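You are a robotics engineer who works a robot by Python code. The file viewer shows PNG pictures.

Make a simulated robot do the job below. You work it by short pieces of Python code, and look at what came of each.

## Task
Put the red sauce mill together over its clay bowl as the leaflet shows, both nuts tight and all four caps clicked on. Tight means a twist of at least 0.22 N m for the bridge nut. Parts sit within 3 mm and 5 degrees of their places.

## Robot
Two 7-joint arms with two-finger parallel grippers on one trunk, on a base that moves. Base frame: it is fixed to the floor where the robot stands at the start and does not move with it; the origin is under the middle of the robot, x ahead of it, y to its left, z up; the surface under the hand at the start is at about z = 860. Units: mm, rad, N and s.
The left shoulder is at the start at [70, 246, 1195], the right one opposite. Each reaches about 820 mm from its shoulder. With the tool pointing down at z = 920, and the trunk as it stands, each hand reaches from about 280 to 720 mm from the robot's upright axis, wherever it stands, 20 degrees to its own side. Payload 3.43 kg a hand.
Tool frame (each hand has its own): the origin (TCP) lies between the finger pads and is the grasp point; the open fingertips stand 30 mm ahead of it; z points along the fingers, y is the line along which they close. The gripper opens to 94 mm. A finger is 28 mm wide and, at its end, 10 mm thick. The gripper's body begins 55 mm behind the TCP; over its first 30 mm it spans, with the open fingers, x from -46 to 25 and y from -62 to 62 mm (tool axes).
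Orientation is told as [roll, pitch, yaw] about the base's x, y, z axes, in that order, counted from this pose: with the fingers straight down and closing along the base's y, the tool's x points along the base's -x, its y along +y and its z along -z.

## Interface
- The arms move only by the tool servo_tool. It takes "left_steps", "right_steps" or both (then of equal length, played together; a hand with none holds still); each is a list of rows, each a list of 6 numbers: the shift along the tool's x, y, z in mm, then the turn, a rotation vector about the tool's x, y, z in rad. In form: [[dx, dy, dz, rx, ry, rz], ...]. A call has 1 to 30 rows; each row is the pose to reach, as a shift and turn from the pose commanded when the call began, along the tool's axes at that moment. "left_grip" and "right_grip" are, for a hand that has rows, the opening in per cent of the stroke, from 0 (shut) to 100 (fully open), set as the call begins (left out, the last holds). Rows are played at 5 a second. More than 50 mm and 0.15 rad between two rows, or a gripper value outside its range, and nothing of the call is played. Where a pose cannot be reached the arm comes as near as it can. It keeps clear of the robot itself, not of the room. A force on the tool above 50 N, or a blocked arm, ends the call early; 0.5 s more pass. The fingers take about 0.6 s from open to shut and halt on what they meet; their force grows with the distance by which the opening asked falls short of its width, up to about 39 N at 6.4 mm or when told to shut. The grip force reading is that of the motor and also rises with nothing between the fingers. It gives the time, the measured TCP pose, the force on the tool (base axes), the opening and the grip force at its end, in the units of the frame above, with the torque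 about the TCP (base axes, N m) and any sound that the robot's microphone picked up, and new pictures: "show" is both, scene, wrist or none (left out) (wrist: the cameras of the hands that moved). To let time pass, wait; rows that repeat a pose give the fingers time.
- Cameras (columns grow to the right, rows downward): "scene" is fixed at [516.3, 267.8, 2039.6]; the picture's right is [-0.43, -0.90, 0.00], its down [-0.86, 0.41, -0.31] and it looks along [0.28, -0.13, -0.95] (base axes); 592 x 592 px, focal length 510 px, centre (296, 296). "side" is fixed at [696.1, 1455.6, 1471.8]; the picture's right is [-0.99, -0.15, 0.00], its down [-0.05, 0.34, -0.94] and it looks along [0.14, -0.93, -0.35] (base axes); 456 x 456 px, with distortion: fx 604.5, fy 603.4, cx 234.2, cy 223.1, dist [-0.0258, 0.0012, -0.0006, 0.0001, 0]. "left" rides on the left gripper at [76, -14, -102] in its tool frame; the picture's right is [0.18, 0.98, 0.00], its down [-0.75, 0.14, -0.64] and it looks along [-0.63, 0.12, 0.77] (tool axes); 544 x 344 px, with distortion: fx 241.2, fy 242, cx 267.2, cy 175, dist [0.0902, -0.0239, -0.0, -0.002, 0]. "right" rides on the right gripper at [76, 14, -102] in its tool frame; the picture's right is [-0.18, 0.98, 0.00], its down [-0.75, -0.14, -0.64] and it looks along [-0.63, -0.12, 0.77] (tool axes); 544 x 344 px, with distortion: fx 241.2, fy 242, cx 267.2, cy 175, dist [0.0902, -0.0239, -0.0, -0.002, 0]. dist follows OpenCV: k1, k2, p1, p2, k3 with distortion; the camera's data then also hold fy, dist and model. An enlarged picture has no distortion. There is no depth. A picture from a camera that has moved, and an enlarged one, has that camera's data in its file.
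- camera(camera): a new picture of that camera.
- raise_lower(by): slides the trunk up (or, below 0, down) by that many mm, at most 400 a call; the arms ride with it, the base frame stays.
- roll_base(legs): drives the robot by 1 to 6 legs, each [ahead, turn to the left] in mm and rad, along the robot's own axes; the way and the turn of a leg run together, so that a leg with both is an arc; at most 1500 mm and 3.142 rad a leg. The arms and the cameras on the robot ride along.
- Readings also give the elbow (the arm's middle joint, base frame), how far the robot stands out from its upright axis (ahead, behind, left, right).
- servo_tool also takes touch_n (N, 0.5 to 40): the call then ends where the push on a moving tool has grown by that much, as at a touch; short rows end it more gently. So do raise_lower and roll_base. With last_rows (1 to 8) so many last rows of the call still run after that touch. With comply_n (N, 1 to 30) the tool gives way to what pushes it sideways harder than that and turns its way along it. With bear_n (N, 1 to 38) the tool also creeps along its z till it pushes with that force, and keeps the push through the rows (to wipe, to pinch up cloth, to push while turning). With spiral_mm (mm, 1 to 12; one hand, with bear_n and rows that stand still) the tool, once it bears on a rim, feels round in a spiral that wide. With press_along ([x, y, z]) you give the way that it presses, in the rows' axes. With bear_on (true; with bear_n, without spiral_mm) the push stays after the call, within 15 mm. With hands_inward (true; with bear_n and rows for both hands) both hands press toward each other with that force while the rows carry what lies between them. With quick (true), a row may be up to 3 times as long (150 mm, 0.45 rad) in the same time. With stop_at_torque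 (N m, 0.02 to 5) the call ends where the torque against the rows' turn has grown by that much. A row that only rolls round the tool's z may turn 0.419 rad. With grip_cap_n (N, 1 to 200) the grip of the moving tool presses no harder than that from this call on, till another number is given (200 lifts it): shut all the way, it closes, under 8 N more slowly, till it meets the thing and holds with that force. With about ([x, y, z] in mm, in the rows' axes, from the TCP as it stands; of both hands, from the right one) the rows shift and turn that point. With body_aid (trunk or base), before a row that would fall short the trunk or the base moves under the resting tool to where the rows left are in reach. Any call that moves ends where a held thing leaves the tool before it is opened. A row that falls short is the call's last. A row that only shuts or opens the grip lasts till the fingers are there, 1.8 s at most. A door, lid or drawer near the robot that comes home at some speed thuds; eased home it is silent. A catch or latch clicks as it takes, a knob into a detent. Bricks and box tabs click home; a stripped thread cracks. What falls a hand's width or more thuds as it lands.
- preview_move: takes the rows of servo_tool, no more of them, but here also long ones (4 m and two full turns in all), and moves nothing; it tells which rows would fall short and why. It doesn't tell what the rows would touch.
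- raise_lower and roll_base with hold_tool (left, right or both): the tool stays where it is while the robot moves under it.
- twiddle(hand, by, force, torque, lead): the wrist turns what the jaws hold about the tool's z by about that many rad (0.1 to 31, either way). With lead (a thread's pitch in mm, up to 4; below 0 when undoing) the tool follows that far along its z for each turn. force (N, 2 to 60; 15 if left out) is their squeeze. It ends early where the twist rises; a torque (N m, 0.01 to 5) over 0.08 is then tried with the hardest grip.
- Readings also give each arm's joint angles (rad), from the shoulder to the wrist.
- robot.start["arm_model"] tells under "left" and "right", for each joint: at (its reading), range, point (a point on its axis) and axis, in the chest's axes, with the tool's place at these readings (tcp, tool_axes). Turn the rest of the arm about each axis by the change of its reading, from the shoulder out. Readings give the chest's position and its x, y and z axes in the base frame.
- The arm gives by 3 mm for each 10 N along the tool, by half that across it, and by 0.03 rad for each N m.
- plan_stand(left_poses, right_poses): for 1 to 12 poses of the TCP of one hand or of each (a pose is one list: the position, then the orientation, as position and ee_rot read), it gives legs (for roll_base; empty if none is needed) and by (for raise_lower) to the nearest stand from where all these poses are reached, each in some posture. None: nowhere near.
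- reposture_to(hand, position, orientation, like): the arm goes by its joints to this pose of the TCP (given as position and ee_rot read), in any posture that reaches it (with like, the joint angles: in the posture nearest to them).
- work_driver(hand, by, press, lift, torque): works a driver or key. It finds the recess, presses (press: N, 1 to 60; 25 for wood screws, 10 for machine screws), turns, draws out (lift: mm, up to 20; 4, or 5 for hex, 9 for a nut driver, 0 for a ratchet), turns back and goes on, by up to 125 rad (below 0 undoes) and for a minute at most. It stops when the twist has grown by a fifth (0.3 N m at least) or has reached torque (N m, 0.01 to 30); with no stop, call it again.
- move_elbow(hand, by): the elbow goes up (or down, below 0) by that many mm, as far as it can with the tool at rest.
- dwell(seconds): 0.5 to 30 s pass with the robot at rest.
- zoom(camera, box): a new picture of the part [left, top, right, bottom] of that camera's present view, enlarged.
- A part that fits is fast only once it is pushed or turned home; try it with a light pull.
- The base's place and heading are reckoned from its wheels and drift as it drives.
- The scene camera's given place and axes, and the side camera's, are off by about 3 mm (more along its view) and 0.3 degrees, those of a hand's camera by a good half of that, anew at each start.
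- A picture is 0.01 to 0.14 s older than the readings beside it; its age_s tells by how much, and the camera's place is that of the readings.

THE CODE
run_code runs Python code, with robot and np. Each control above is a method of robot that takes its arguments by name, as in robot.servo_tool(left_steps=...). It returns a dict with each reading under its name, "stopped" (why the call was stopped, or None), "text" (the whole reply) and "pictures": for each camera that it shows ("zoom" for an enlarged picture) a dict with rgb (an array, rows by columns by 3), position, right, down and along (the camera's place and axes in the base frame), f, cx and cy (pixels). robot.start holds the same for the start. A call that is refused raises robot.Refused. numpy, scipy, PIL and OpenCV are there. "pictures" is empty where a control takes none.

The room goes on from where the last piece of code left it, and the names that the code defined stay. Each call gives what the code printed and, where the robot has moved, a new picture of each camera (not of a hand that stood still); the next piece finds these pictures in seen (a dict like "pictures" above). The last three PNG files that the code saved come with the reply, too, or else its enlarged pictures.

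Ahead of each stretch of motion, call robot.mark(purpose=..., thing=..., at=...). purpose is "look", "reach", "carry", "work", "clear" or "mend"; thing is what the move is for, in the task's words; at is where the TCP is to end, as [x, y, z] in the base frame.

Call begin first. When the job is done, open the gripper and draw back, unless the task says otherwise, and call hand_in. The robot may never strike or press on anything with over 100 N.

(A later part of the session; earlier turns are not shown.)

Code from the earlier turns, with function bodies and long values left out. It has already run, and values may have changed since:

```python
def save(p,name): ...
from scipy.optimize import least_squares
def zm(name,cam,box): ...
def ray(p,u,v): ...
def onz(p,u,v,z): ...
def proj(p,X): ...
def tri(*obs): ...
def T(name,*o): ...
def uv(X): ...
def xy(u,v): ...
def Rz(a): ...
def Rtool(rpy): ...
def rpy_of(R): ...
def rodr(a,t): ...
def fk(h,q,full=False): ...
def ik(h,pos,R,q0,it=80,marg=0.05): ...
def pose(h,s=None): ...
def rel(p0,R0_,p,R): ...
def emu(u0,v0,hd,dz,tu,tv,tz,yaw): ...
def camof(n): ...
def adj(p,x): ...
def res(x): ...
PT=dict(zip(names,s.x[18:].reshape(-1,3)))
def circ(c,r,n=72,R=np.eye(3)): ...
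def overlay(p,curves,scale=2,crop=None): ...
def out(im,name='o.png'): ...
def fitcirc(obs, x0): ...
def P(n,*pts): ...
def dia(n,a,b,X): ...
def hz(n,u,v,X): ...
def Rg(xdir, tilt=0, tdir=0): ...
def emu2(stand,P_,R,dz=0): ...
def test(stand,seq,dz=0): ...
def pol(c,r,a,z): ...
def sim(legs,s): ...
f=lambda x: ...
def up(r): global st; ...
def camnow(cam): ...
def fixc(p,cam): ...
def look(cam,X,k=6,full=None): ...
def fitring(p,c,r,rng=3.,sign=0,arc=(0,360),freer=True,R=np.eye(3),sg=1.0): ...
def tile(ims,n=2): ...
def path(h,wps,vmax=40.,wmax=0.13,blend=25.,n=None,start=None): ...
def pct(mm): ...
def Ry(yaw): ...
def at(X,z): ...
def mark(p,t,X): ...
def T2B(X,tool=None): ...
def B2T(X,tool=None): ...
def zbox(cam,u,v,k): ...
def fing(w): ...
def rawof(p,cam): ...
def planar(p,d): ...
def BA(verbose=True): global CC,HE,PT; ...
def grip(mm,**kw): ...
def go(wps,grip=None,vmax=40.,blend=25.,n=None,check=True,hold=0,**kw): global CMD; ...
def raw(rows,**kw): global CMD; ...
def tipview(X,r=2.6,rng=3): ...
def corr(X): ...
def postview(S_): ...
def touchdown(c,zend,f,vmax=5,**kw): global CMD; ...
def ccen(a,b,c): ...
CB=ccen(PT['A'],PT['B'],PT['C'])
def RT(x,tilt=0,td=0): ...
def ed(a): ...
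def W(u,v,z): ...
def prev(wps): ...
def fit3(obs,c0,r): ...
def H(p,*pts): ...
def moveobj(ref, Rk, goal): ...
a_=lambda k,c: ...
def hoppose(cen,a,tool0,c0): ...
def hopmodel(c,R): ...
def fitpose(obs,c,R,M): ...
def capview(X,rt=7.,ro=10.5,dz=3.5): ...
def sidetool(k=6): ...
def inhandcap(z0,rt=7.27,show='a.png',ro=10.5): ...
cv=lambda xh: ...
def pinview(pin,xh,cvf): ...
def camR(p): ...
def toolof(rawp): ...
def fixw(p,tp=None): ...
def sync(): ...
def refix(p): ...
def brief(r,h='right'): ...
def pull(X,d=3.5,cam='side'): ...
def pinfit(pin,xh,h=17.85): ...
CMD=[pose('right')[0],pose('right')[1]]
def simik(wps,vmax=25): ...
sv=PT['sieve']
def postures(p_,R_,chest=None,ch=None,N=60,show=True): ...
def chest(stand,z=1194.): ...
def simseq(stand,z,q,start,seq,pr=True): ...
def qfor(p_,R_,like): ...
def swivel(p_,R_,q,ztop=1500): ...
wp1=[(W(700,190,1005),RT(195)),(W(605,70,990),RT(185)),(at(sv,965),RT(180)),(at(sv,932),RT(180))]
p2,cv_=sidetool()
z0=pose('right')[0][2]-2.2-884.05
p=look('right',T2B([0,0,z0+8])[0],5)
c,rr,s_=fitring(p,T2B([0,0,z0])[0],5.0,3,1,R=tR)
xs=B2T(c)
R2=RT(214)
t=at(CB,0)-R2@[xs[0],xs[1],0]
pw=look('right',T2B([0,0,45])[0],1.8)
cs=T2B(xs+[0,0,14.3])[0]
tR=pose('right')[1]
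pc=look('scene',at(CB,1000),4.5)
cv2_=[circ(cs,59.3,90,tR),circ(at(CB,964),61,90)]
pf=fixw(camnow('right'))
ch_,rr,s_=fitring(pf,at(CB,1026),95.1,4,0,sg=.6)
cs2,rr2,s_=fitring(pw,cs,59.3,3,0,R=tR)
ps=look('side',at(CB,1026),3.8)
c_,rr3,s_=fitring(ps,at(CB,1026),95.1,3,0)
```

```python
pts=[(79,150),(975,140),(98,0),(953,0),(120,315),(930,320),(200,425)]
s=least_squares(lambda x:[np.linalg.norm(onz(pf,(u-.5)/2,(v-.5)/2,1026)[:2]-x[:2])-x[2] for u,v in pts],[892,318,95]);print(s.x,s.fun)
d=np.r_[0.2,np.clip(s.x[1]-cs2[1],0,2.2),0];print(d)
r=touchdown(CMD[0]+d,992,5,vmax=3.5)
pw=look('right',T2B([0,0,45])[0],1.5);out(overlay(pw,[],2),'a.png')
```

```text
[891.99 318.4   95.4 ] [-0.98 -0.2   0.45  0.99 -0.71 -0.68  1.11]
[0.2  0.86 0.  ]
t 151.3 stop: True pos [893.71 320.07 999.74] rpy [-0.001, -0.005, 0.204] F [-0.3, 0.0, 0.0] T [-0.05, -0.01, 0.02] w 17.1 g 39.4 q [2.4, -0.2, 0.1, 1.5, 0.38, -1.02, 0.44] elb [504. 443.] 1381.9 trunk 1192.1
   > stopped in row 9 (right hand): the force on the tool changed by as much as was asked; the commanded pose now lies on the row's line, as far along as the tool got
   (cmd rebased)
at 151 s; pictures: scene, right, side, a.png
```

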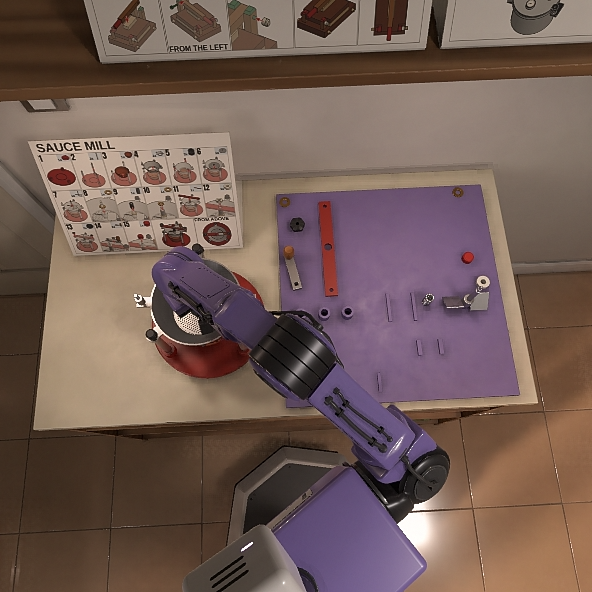

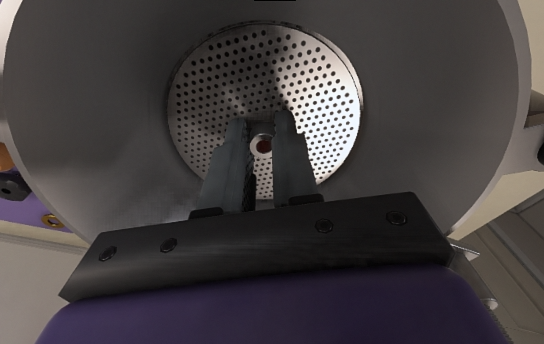

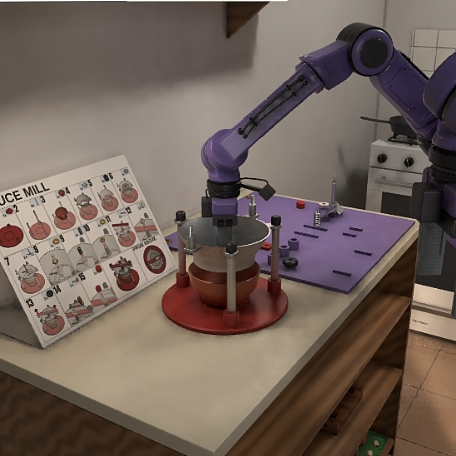

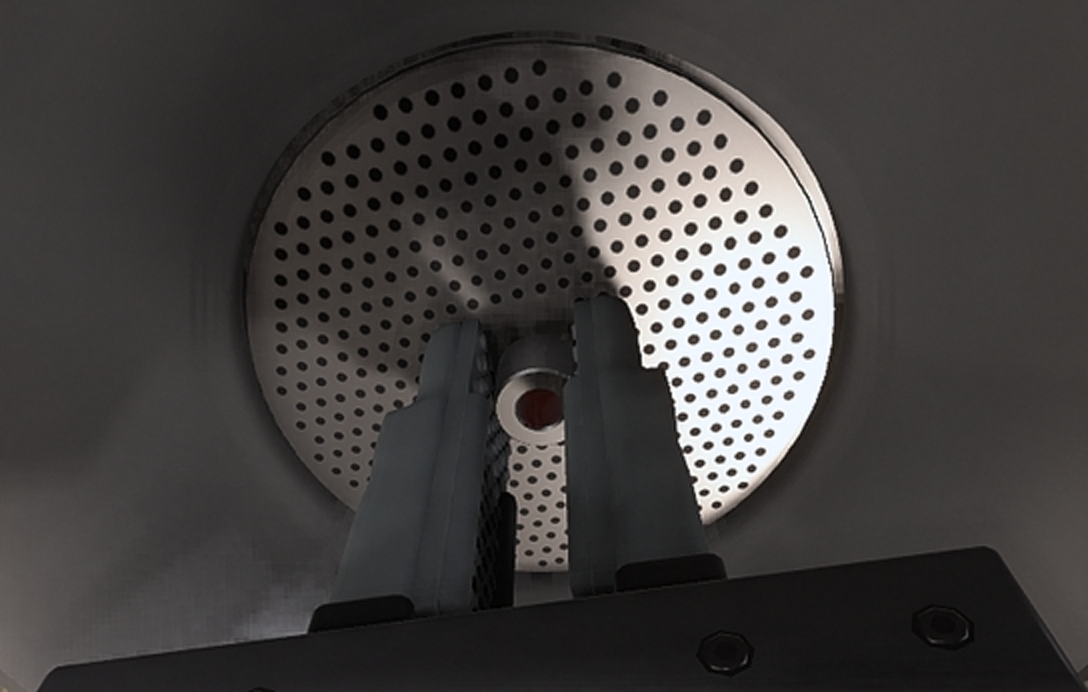

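```python
mark('clear','sieve',at(CMD[0],1115))
grip(32);CMD=[pose('right')[0]-[1,1,0],pose('right')[1]]
ro=PT['rot']
mark('reach','rotor',at(ro,962))
go([(at(CMD[0],1122),None),(W(770,400,1120),RT(210)),(W(765,180,1080),RT(205)),(at(ro,1060),RT(203)),(at(ro,1034),None)],blend=22)
p=look('right',at(ro,975),5);c,rr,s_=fitring(p,ro,2.3,4,0);print(c,c-ro,rr,s_,B2T(c))
out(overlay(p,[circ(c,rr,12),circ(at(c,969.5),6,24),circ(at(c,906.3),12,36)],2),'a.png')
p3=look('right',at(ro,900),2.2);out(overlay(p3,[],2),'b.png')
p2,cv_=sidetool();out(overlay(p2,cv_,2),'c.png')
pc=look('scene',at(CB,990),4.5)
```

```text
t 151.8 stop: False pos [893.72 320.25 999.55] rpy [-0.001, -0.005, 0.204] F [0.0, -0.6, 0.0] T [0.01, -0.01, -0.01] w 32.3 g 0.0 q [2.4, -0.2, 0.1, 1.5, 0.38, -1.02, 0.44] elb [504. 443.] 1381.9 trunk 1192.2
t 156.7 stop: False pos [ 664.84 -248.94 1033.72] rpy [-0.004, 0.004, 0.015] F [0.1, 0.3, -0.5] T [0.0, 0.02, 0.02] w 32.3 g 0.0 q [2.69, 0.36, -1.25, 1.86, 0.69, -0.99, -1.07] elb [539. 232.] 1422.6 trunk 1192.1
   err [-2.21 -1.83 -0.28] [-0.0041, 0.0036, 0.0033]
[ 667.99 -245.39  993.41] [0.94 1.72 0.  ] 2.369153100307883 0.6410272257284245 [-3.34  3.67 40.29]
at 157 s; pictures: scene, right, side, a.png, b.png, c.png
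```

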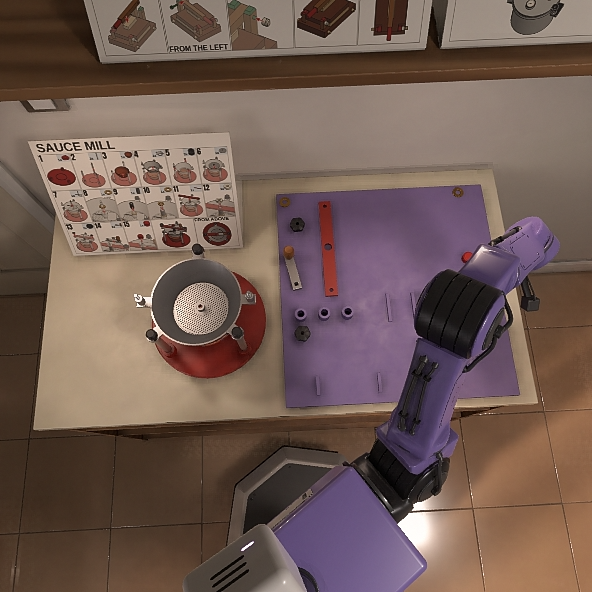

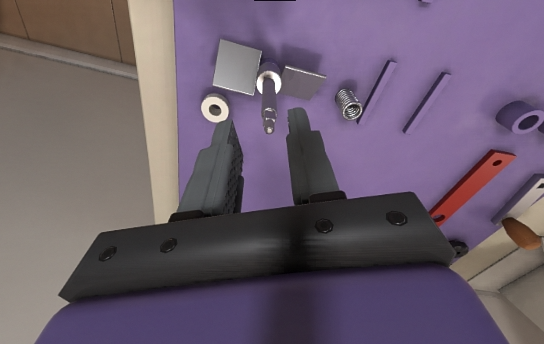

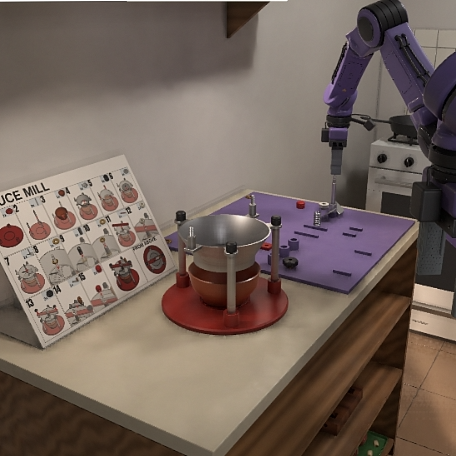

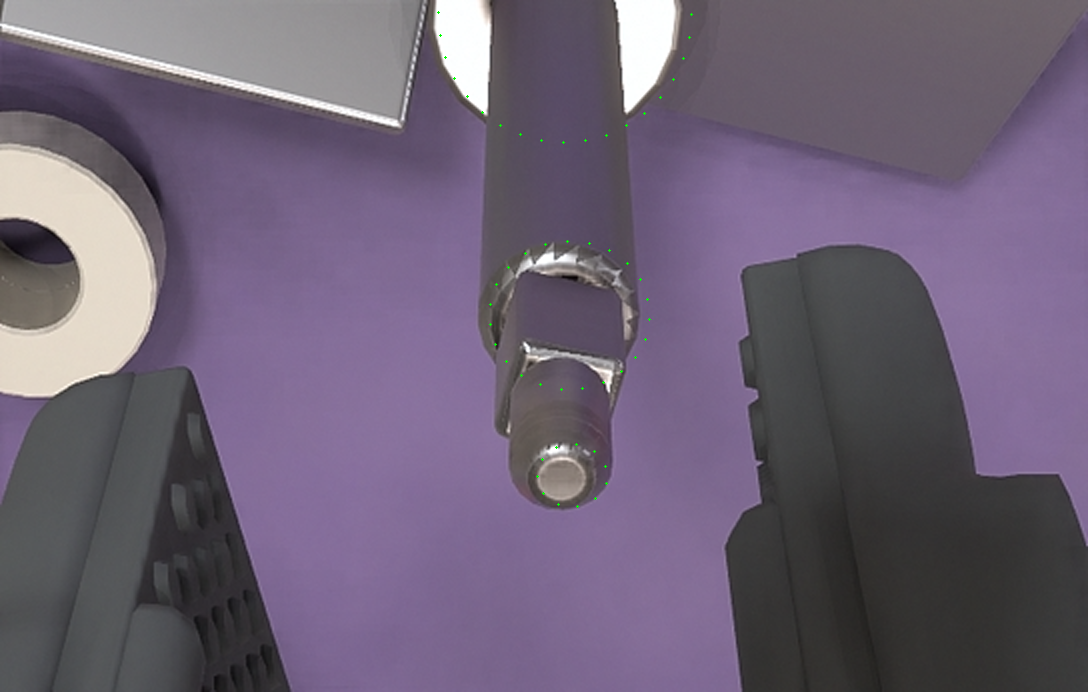

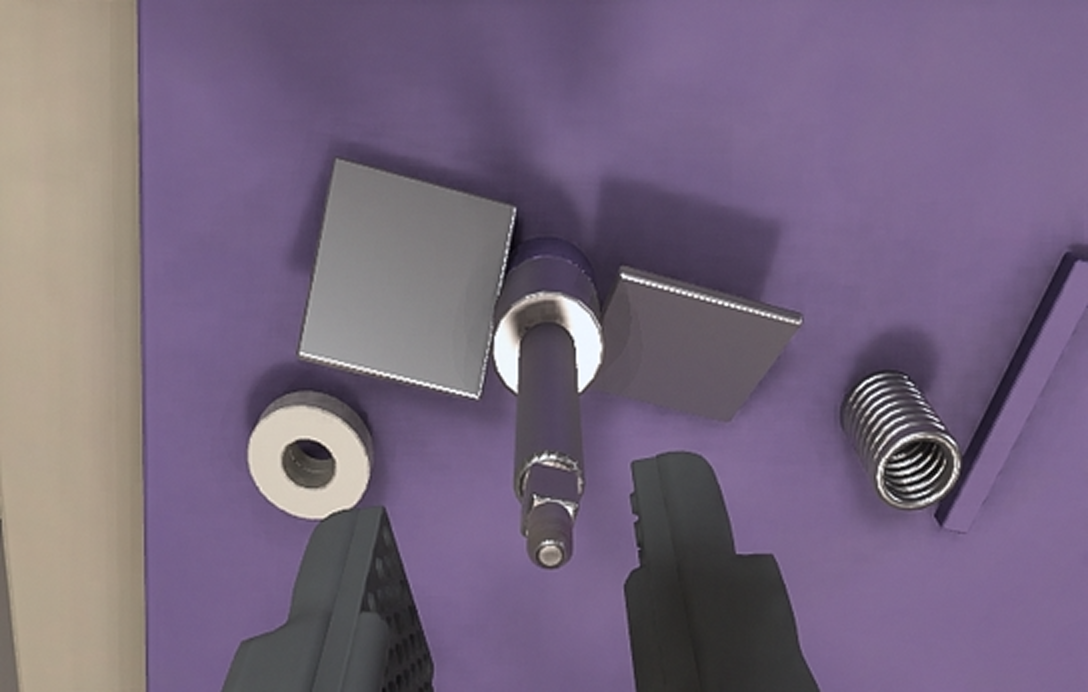

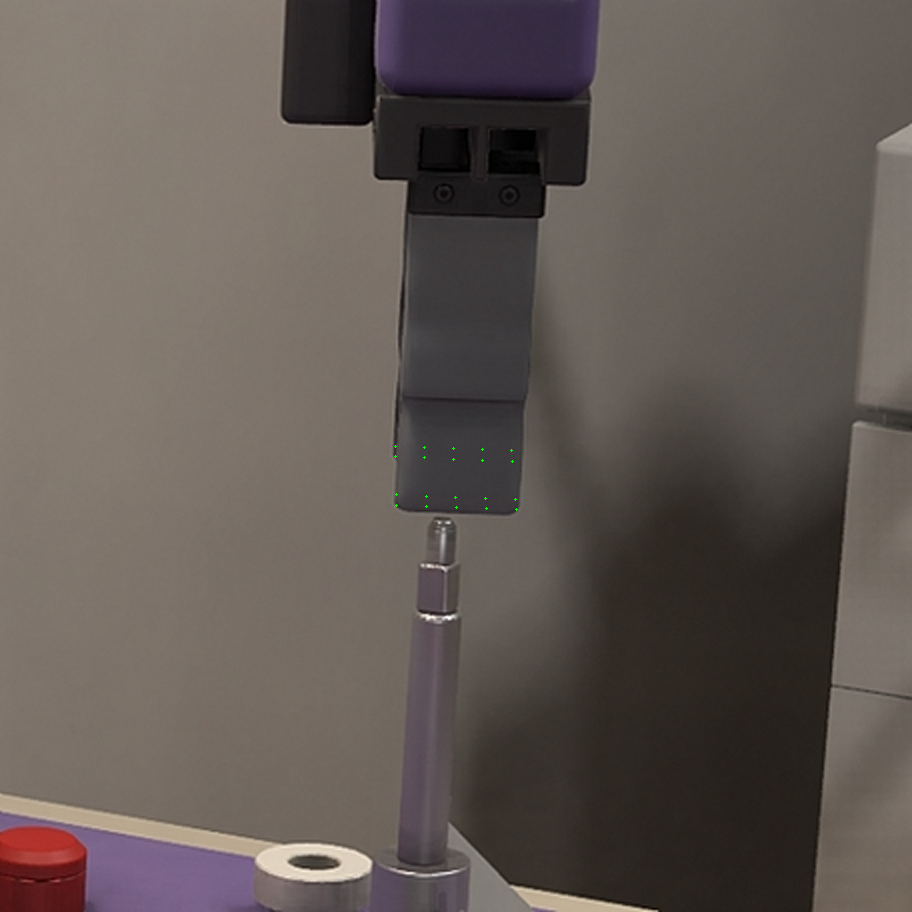

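```python
def az(a,b): d=uv(b)-uv(a);return np.degrees(np.arctan2(d[1],d[0]))
def o2(p,u,v,z): return onz(p,(u-.5)/2,(v-.5)/2,z)
bl=[az(o2(p3,300,354,908),o2(p3,478,398,908)),az(o2(p3,621,270,908),o2(p3,800,321,908))];print('blades',bl,'square',az(o2(p,523,346,982),o2(p,622,363,982)))
bore,rr,s_=fitring(pc,at(CB,981.3),5,4,1);print('bore',bore,rr,s_)
brg=az(at(CB,0),PT['A'])+90;print('bridge line',brg)
tp,tR=pose('right');t=CMD[0]+tR@[-2.8,3.0,0]+[0,0,-73]
go([(at(t,t[2]+55),None),(t,None)],vmax=22,blend=6)
grip(0);tp,tR=pose('right');ZR=tp[2]-1
pw=look('right',T2B([0,0,25])[0],2.5)
hub,rr,s_=fitring(pw,T2B([0,0,ZR-906.3])[0],11.6,3,0,R=tR,arc=(-80,80));xr=B2T(hub);print('hub in hand',xr,rr,s_)
out(overlay(pw,[circ(hub,rr,36),T2B([[0,0,z] for z in range(-30,90,5)])],2),'a.png')
p2,cv_=sidetool();out(overlay(p2,cv_+[T2B([[0,0,z] for z in range(-30,95,5)])],2),'c.png')
```

```text
blades [np.float64(88.10276852447753), np.float64(87.44494940653169)] square 91.84870214408001
bore [892.95 318.43 981.3 ] 4.687503405511117 0.9922767073537486
bridge line 88.58260292120418
t 158.5 stop: False pos [ 668.3  -243.61  960.78] rpy [-0.005, 0.004, 0.016] F [0.3, -0.4, -0.2] T [0.01, 0.0, 0.01] w 32.3 g 0.1 q [2.61, 0.51, -1.15, 1.85, 0.69, -0.79, -1.16] elb [567. 213.] 1395.6 trunk 1193.6
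   err [-1.51  0.47 -0.2 ] [-0.0048, 0.0042, 0.0046]
t 159.0 stop: False pos [ 669.16 -245.86  961.92] rpy [-0.004, 0.004, 0.008] F [0.0, -0.1, -0.2] T [0.03, -0.01, 0.02] w 11.2 g 38.9 q [2.61, 0.5, -1.16, 1.85, 0.69, -0.8, -1.15] elb [567. 213.] 1395.6 trunk 1193.6
hub in hand [-0.54  0.05 54.62] 11.653047659996245 0.8028396544954374
at 159 s; pictures: scene, right, side, a.png, c.png
```

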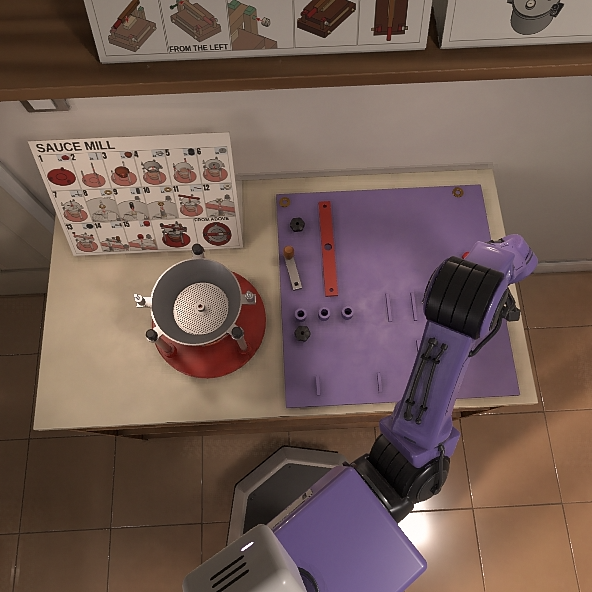

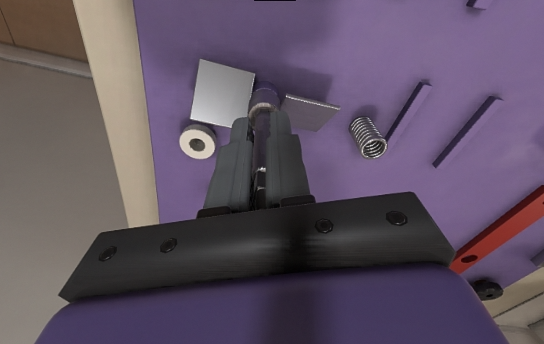

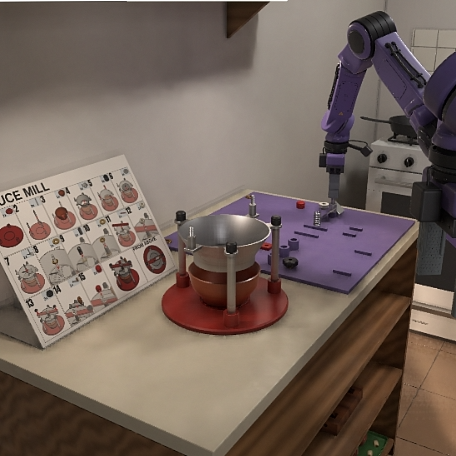

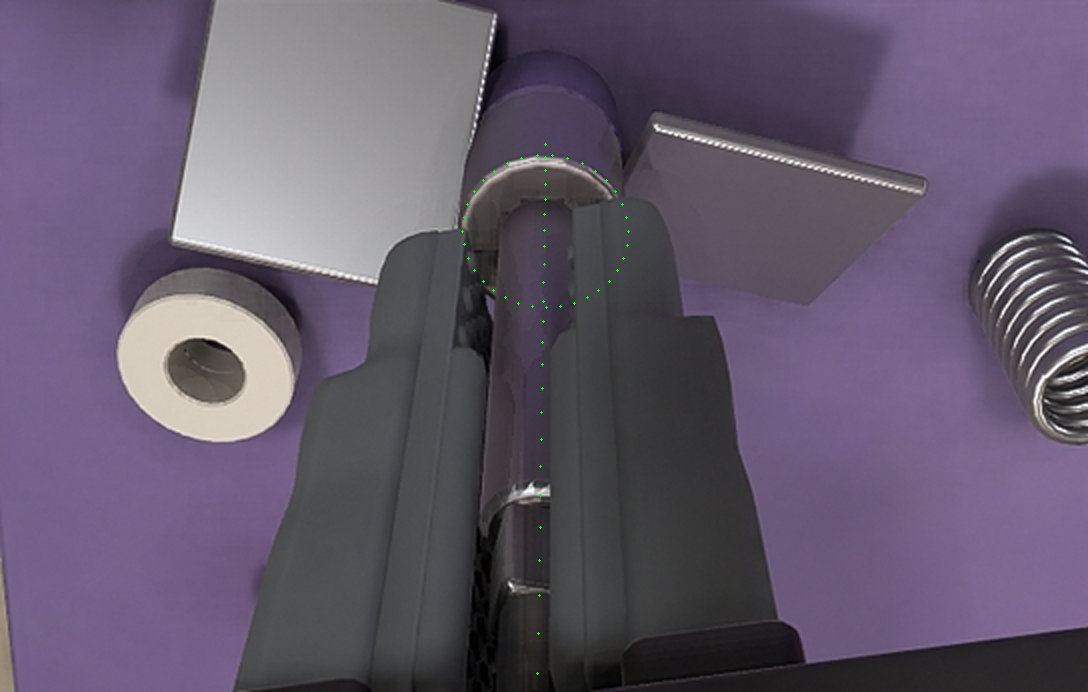

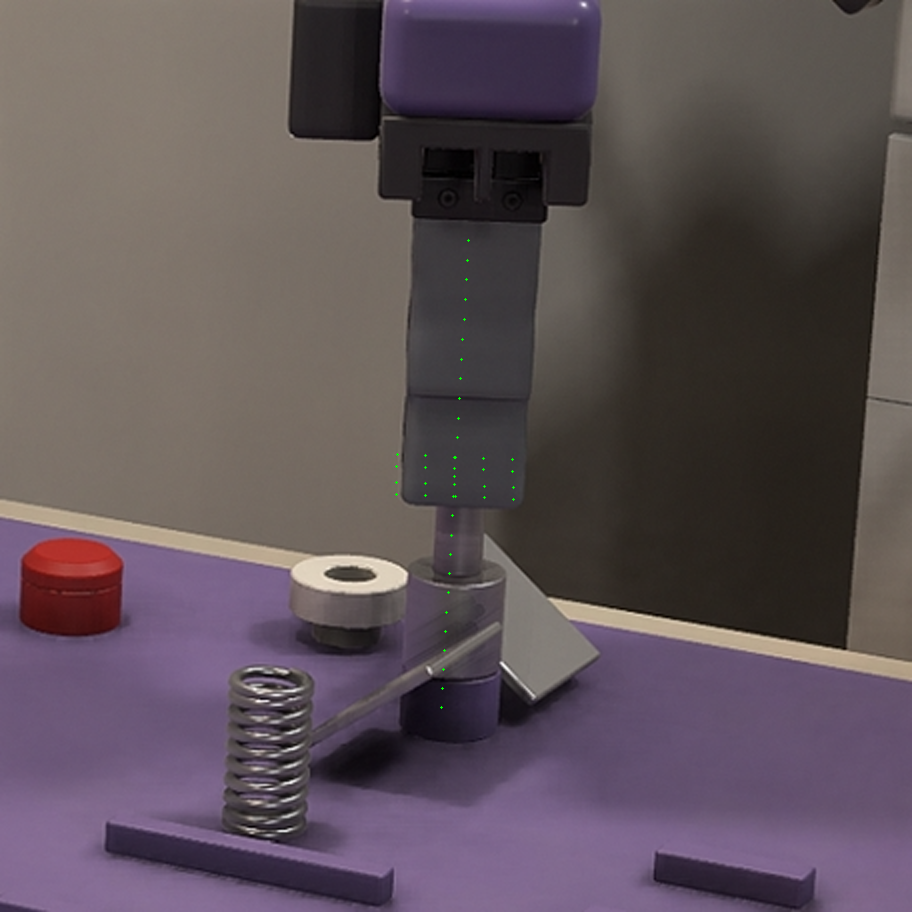

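```python
R2=Ry(0.014);t=bore-R2@[xr[0],0,0]
mark('carry','rotor',at(t,1061))
go([(at(CMD[0],1050),None),(W(765,200,1120),R2),(W(765,380,1182),R2),(at(t,1184),R2),(at(t,1086),None)],blend=22)
pw=look('right',T2B([0,0,85])[0],5);tR=pose('right')[1]
out(overlay(pw,[circ(bore,8.9,36),circ(T2B(xr)[0],11.65,36),circ(T2B(xr+[0,0,25])[0],11.65,36)],2),'a.png')
ps=look('side',T2B([0,0,50])[0],6);out(overlay(ps,[at(bore,0)+[[0,0,z] for z in range(980,1100,5)]],2),'c.png')
```

```text
t 164.1 stop: False pos [ 891.64  316.87 1085.45] rpy [-0.0, -0.0, 0.016] F [-0.1, 0.0, -1.7] T [0.01, 0.02, 0.03] w 11.2 g 38.9 q [2.55, -0.2, 0.09, 1.47, 0.48, -1.25, 0.68] elb [479. 422.] 1411.4 trunk 1193.4
   err [-0.78 -1.55 -0.55] [-0.0002, -0.0001, 0.002]
at 164 s; pictures: scene, right, side, a.png, c.png
```

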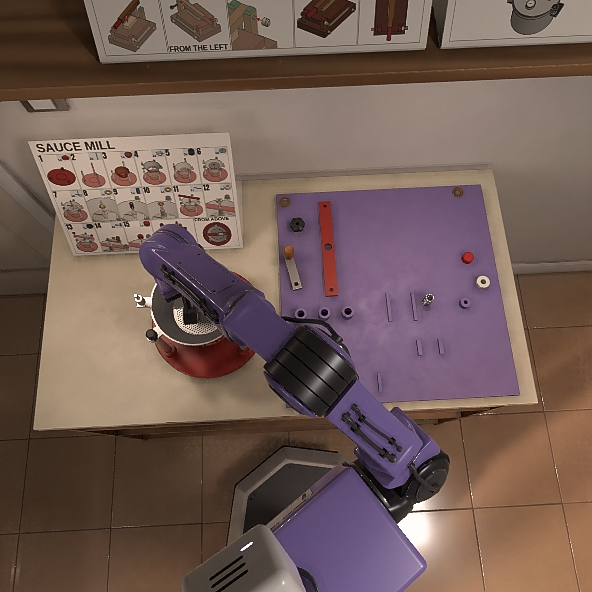

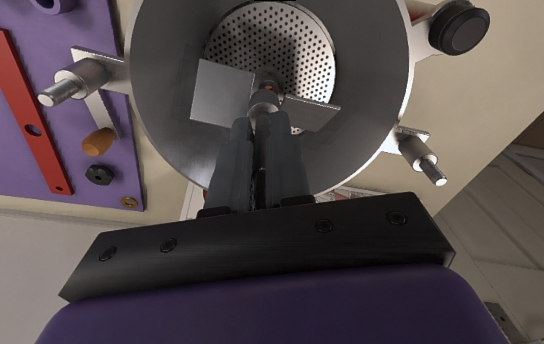

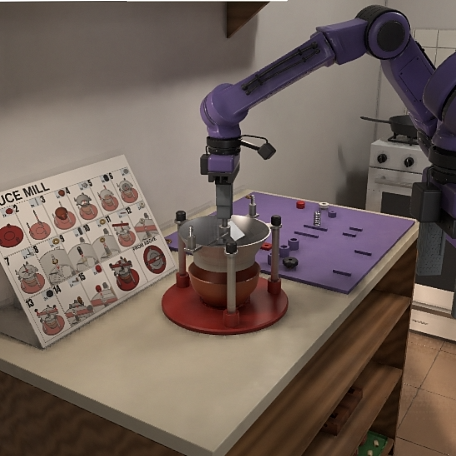

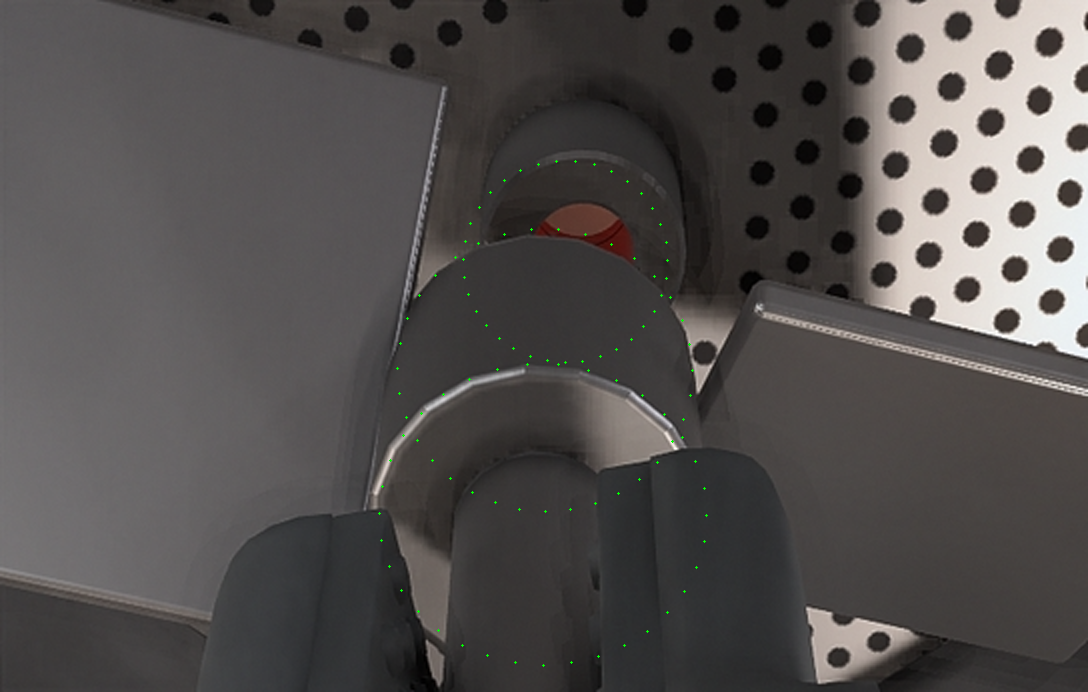

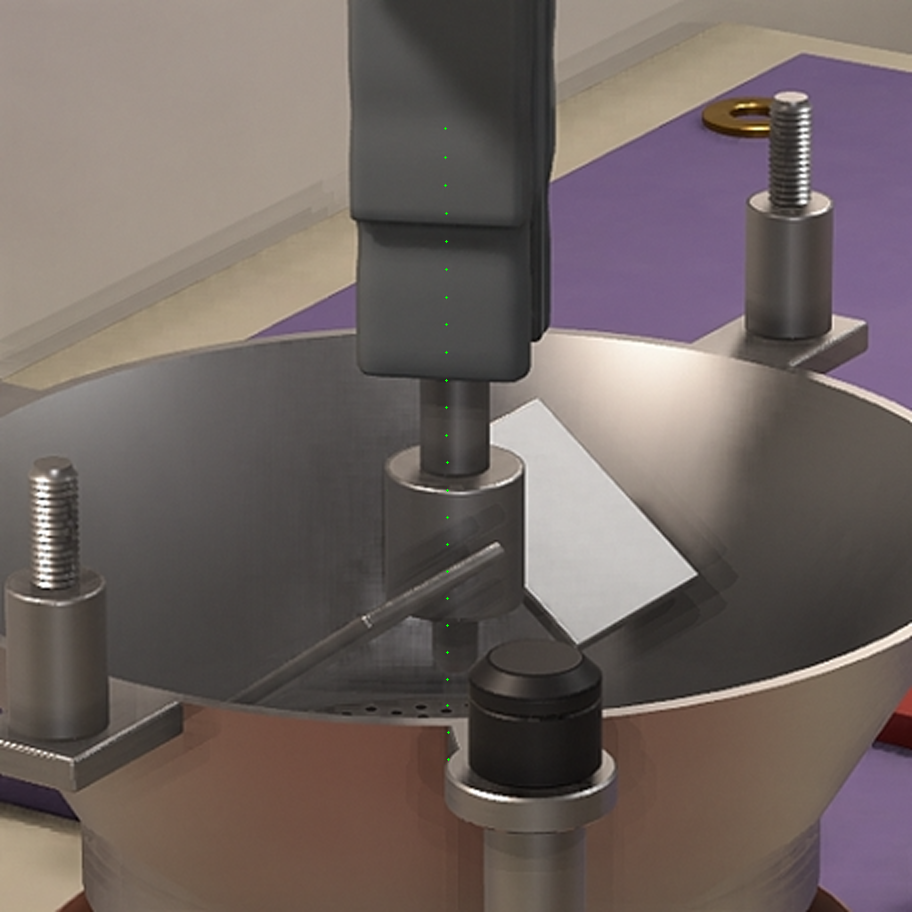

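```python
c=CMD[0]+[0.4,2.7,0]
go([(at(c,1079),None)],vmax=6)
pw=look('right',T2B([0,0,85])[0],5);tR=pose('right')[1]
out(overlay(pw,[circ(at(T2B(xr+[0,0,37])[0],981.3),8.9,36)],2),'a.png')
ps=look('side',T2B([0,0,50])[0],6);out(overlay(ps,[at(bore,0)+[[0,0,z] for z in range(980,1100,5)]],2),'c.png')
```

```text
t 165.2 stop: False pos [ 890.96  320.9  1079.28] rpy [-0.001, 0.002, 0.014] F [0.0, 0.0, -1.6] T [0.01, 0.0, 0.01] w 11.2 g 38.5 q [2.54, -0.21, 0.09, 1.47, 0.48, -1.24, 0.68] elb [482. 427.] 1410.7 trunk 1193.4
   err [-1.85 -0.23  0.28] [-0.0014, 0.0023, -0.0]
at 165 s; pictures: scene, right, side, a.png, c.png
```

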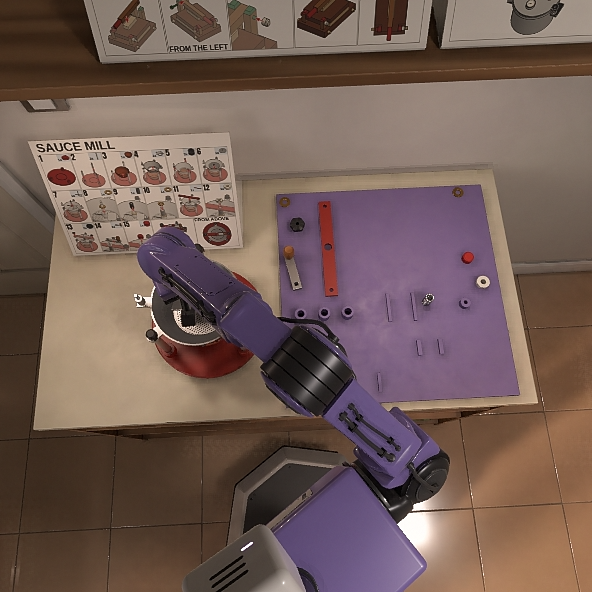

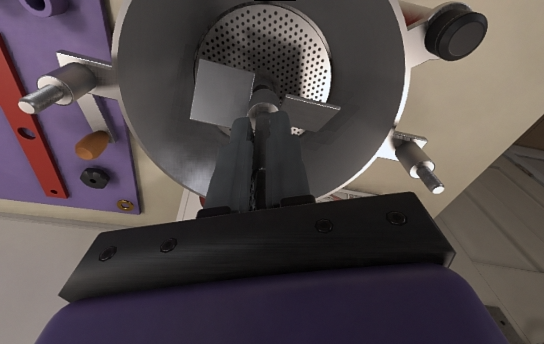

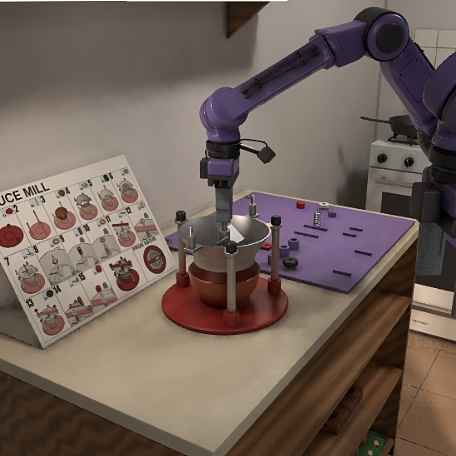

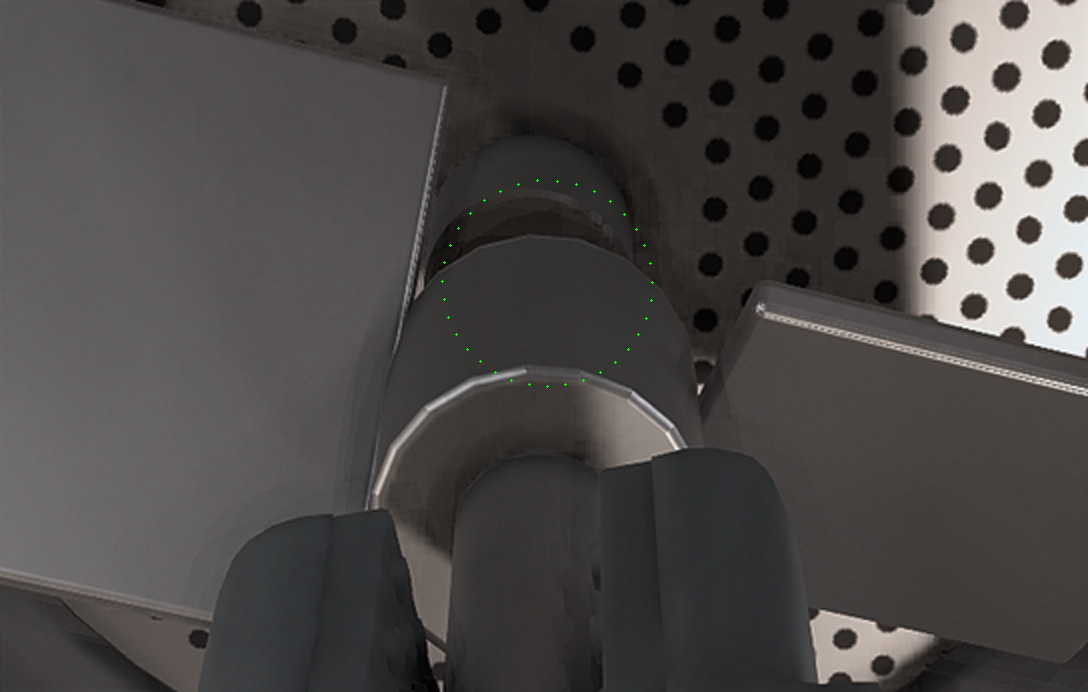

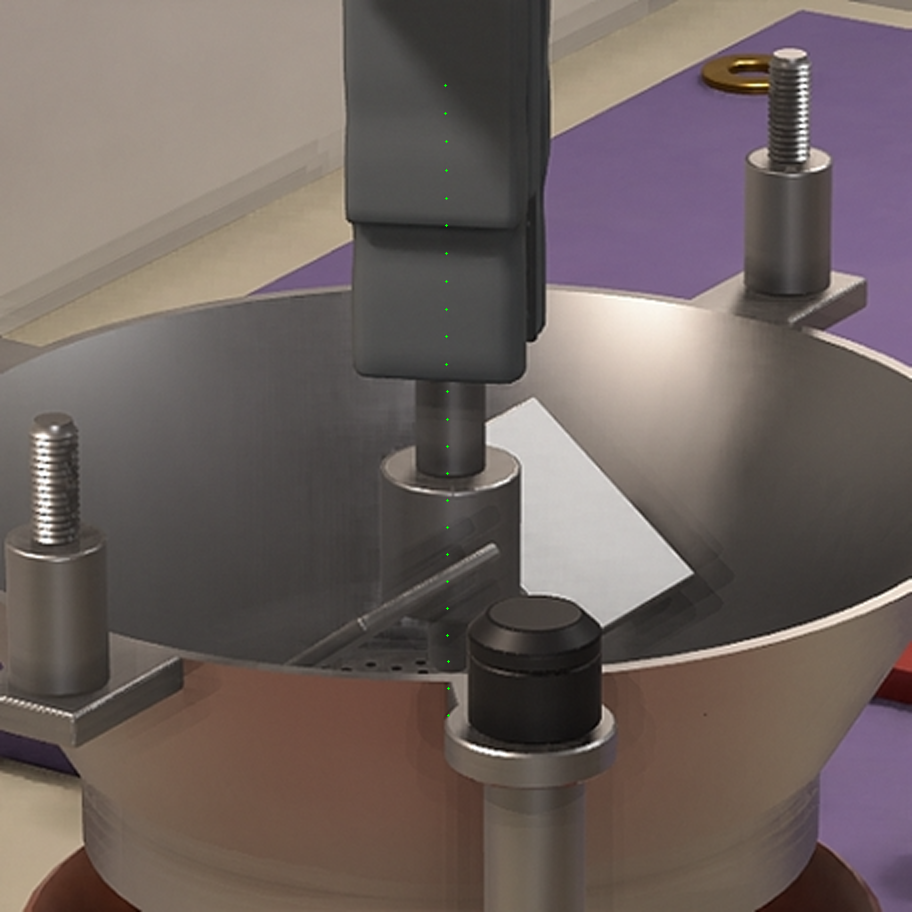

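```python
r=touchdown(CMD[0]+[0.7,-0.8,0],1052,5,vmax=3)
print('expected',981.3+79.5)
pw=look('right',T2B([0,0,65])[0],2.5);out(overlay(pw,[],2),'a.png')
```

```text
t 168.1 stop: True pos [ 893.01  320.56 1057.44] rpy [-0.0, 0.0, 0.015] F [0.4, -0.1, -0.5] T [0.01, 0.01, 0.04] w 11.2 g 39.2 q [2.5, -0.21, 0.09, 1.48, 0.46, -1.18, 0.66] elb [487. 431.] 1400.2 trunk 1193.3
   > stopped in row 12 (right hand): the force on the tool changed by as much as was asked; the commanded pose now lies on the row's line, as far along as the tool got
   (cmd rebased)
expected 1060.8
at 168 s; pictures: scene, right, side, a.png
```

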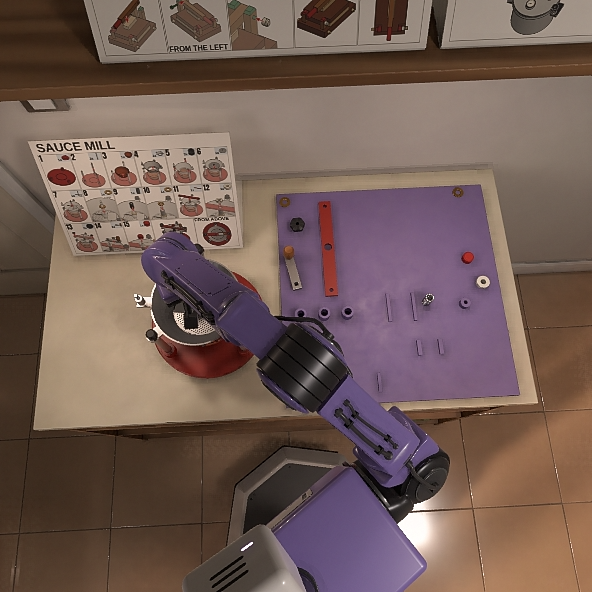

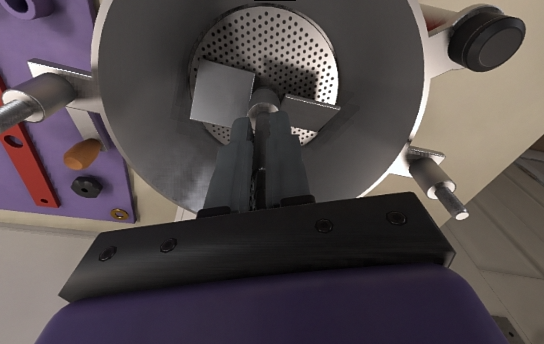

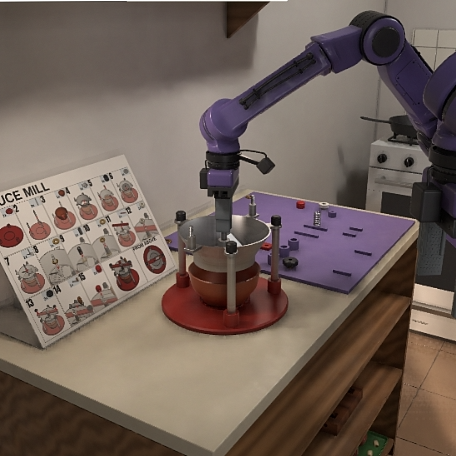

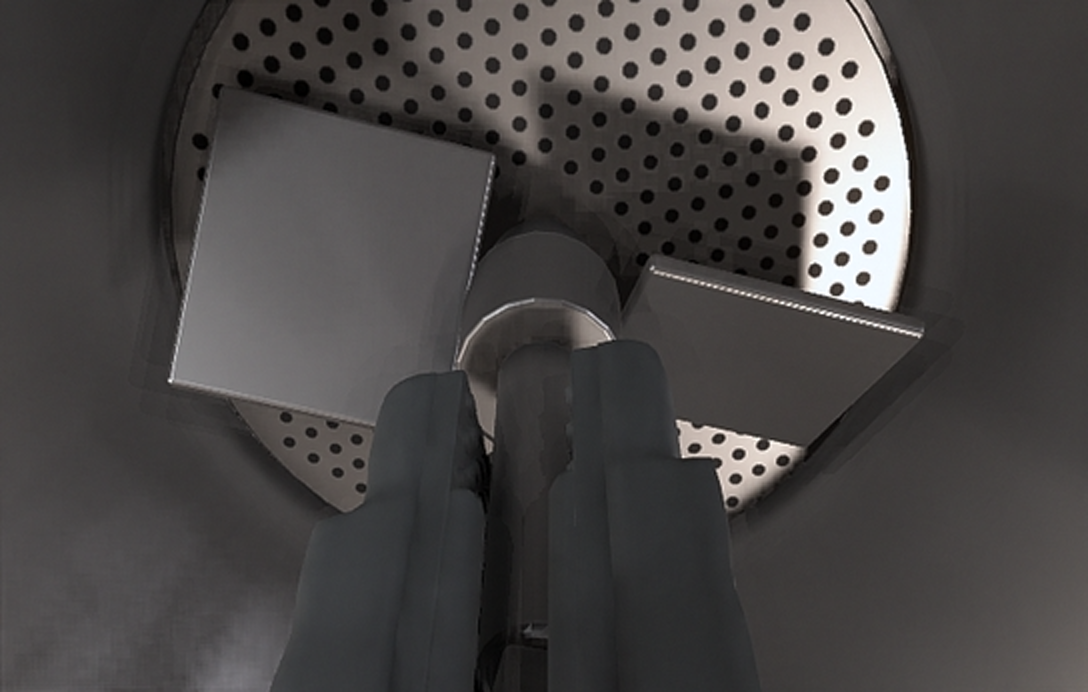

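```python
mark('clear','rotor',at(CMD[0],1140))
grip(36);CMD=[pose('right')[0],pose('right')[1]]
go([(at(CMD[0],1142),None)],vmax=30)
zb=zbox('scene',300,470,4);out(overlay(zb,[],2),'a.png')
ps=look('side',at(CB,1060),5);out(overlay(ps,[at(bore,0)+[[0,0,z] for z in range(980,1100,5)]],2),'c.png')
```

```text
t 169.1 stop: False pos [ 893.07  320.65 1057.22] rpy [-0.0, 0.0, 0.015] F [0.4, 0.1, 0.3] T [0.02, -0.01, -0.02] w 36.2 g 0.1 q [2.5, -0.21, 0.09, 1.48, 0.46, -1.18, 0.66] elb [487. 431.] 1400.2 trunk 1193.3
t 170.5 stop: False pos [ 891.05  320.09 1142.77] rpy [-0.0, -0.0, 0.015] F [-0.1, -0.1, -0.2] T [0.02, 0.01, 0.0] w 36.2 g 0.2 q [2.62, -0.18, 0.11, 1.4, 0.51, -1.43, 0.76] elb [470. 407.] 1421.1 trunk 1193.3
   err [-2.03 -0.56  0.77] [0.0001, -0.0007, 0.0003]
at 171 s; pictures: scene, right, side, a.png, c.png
```

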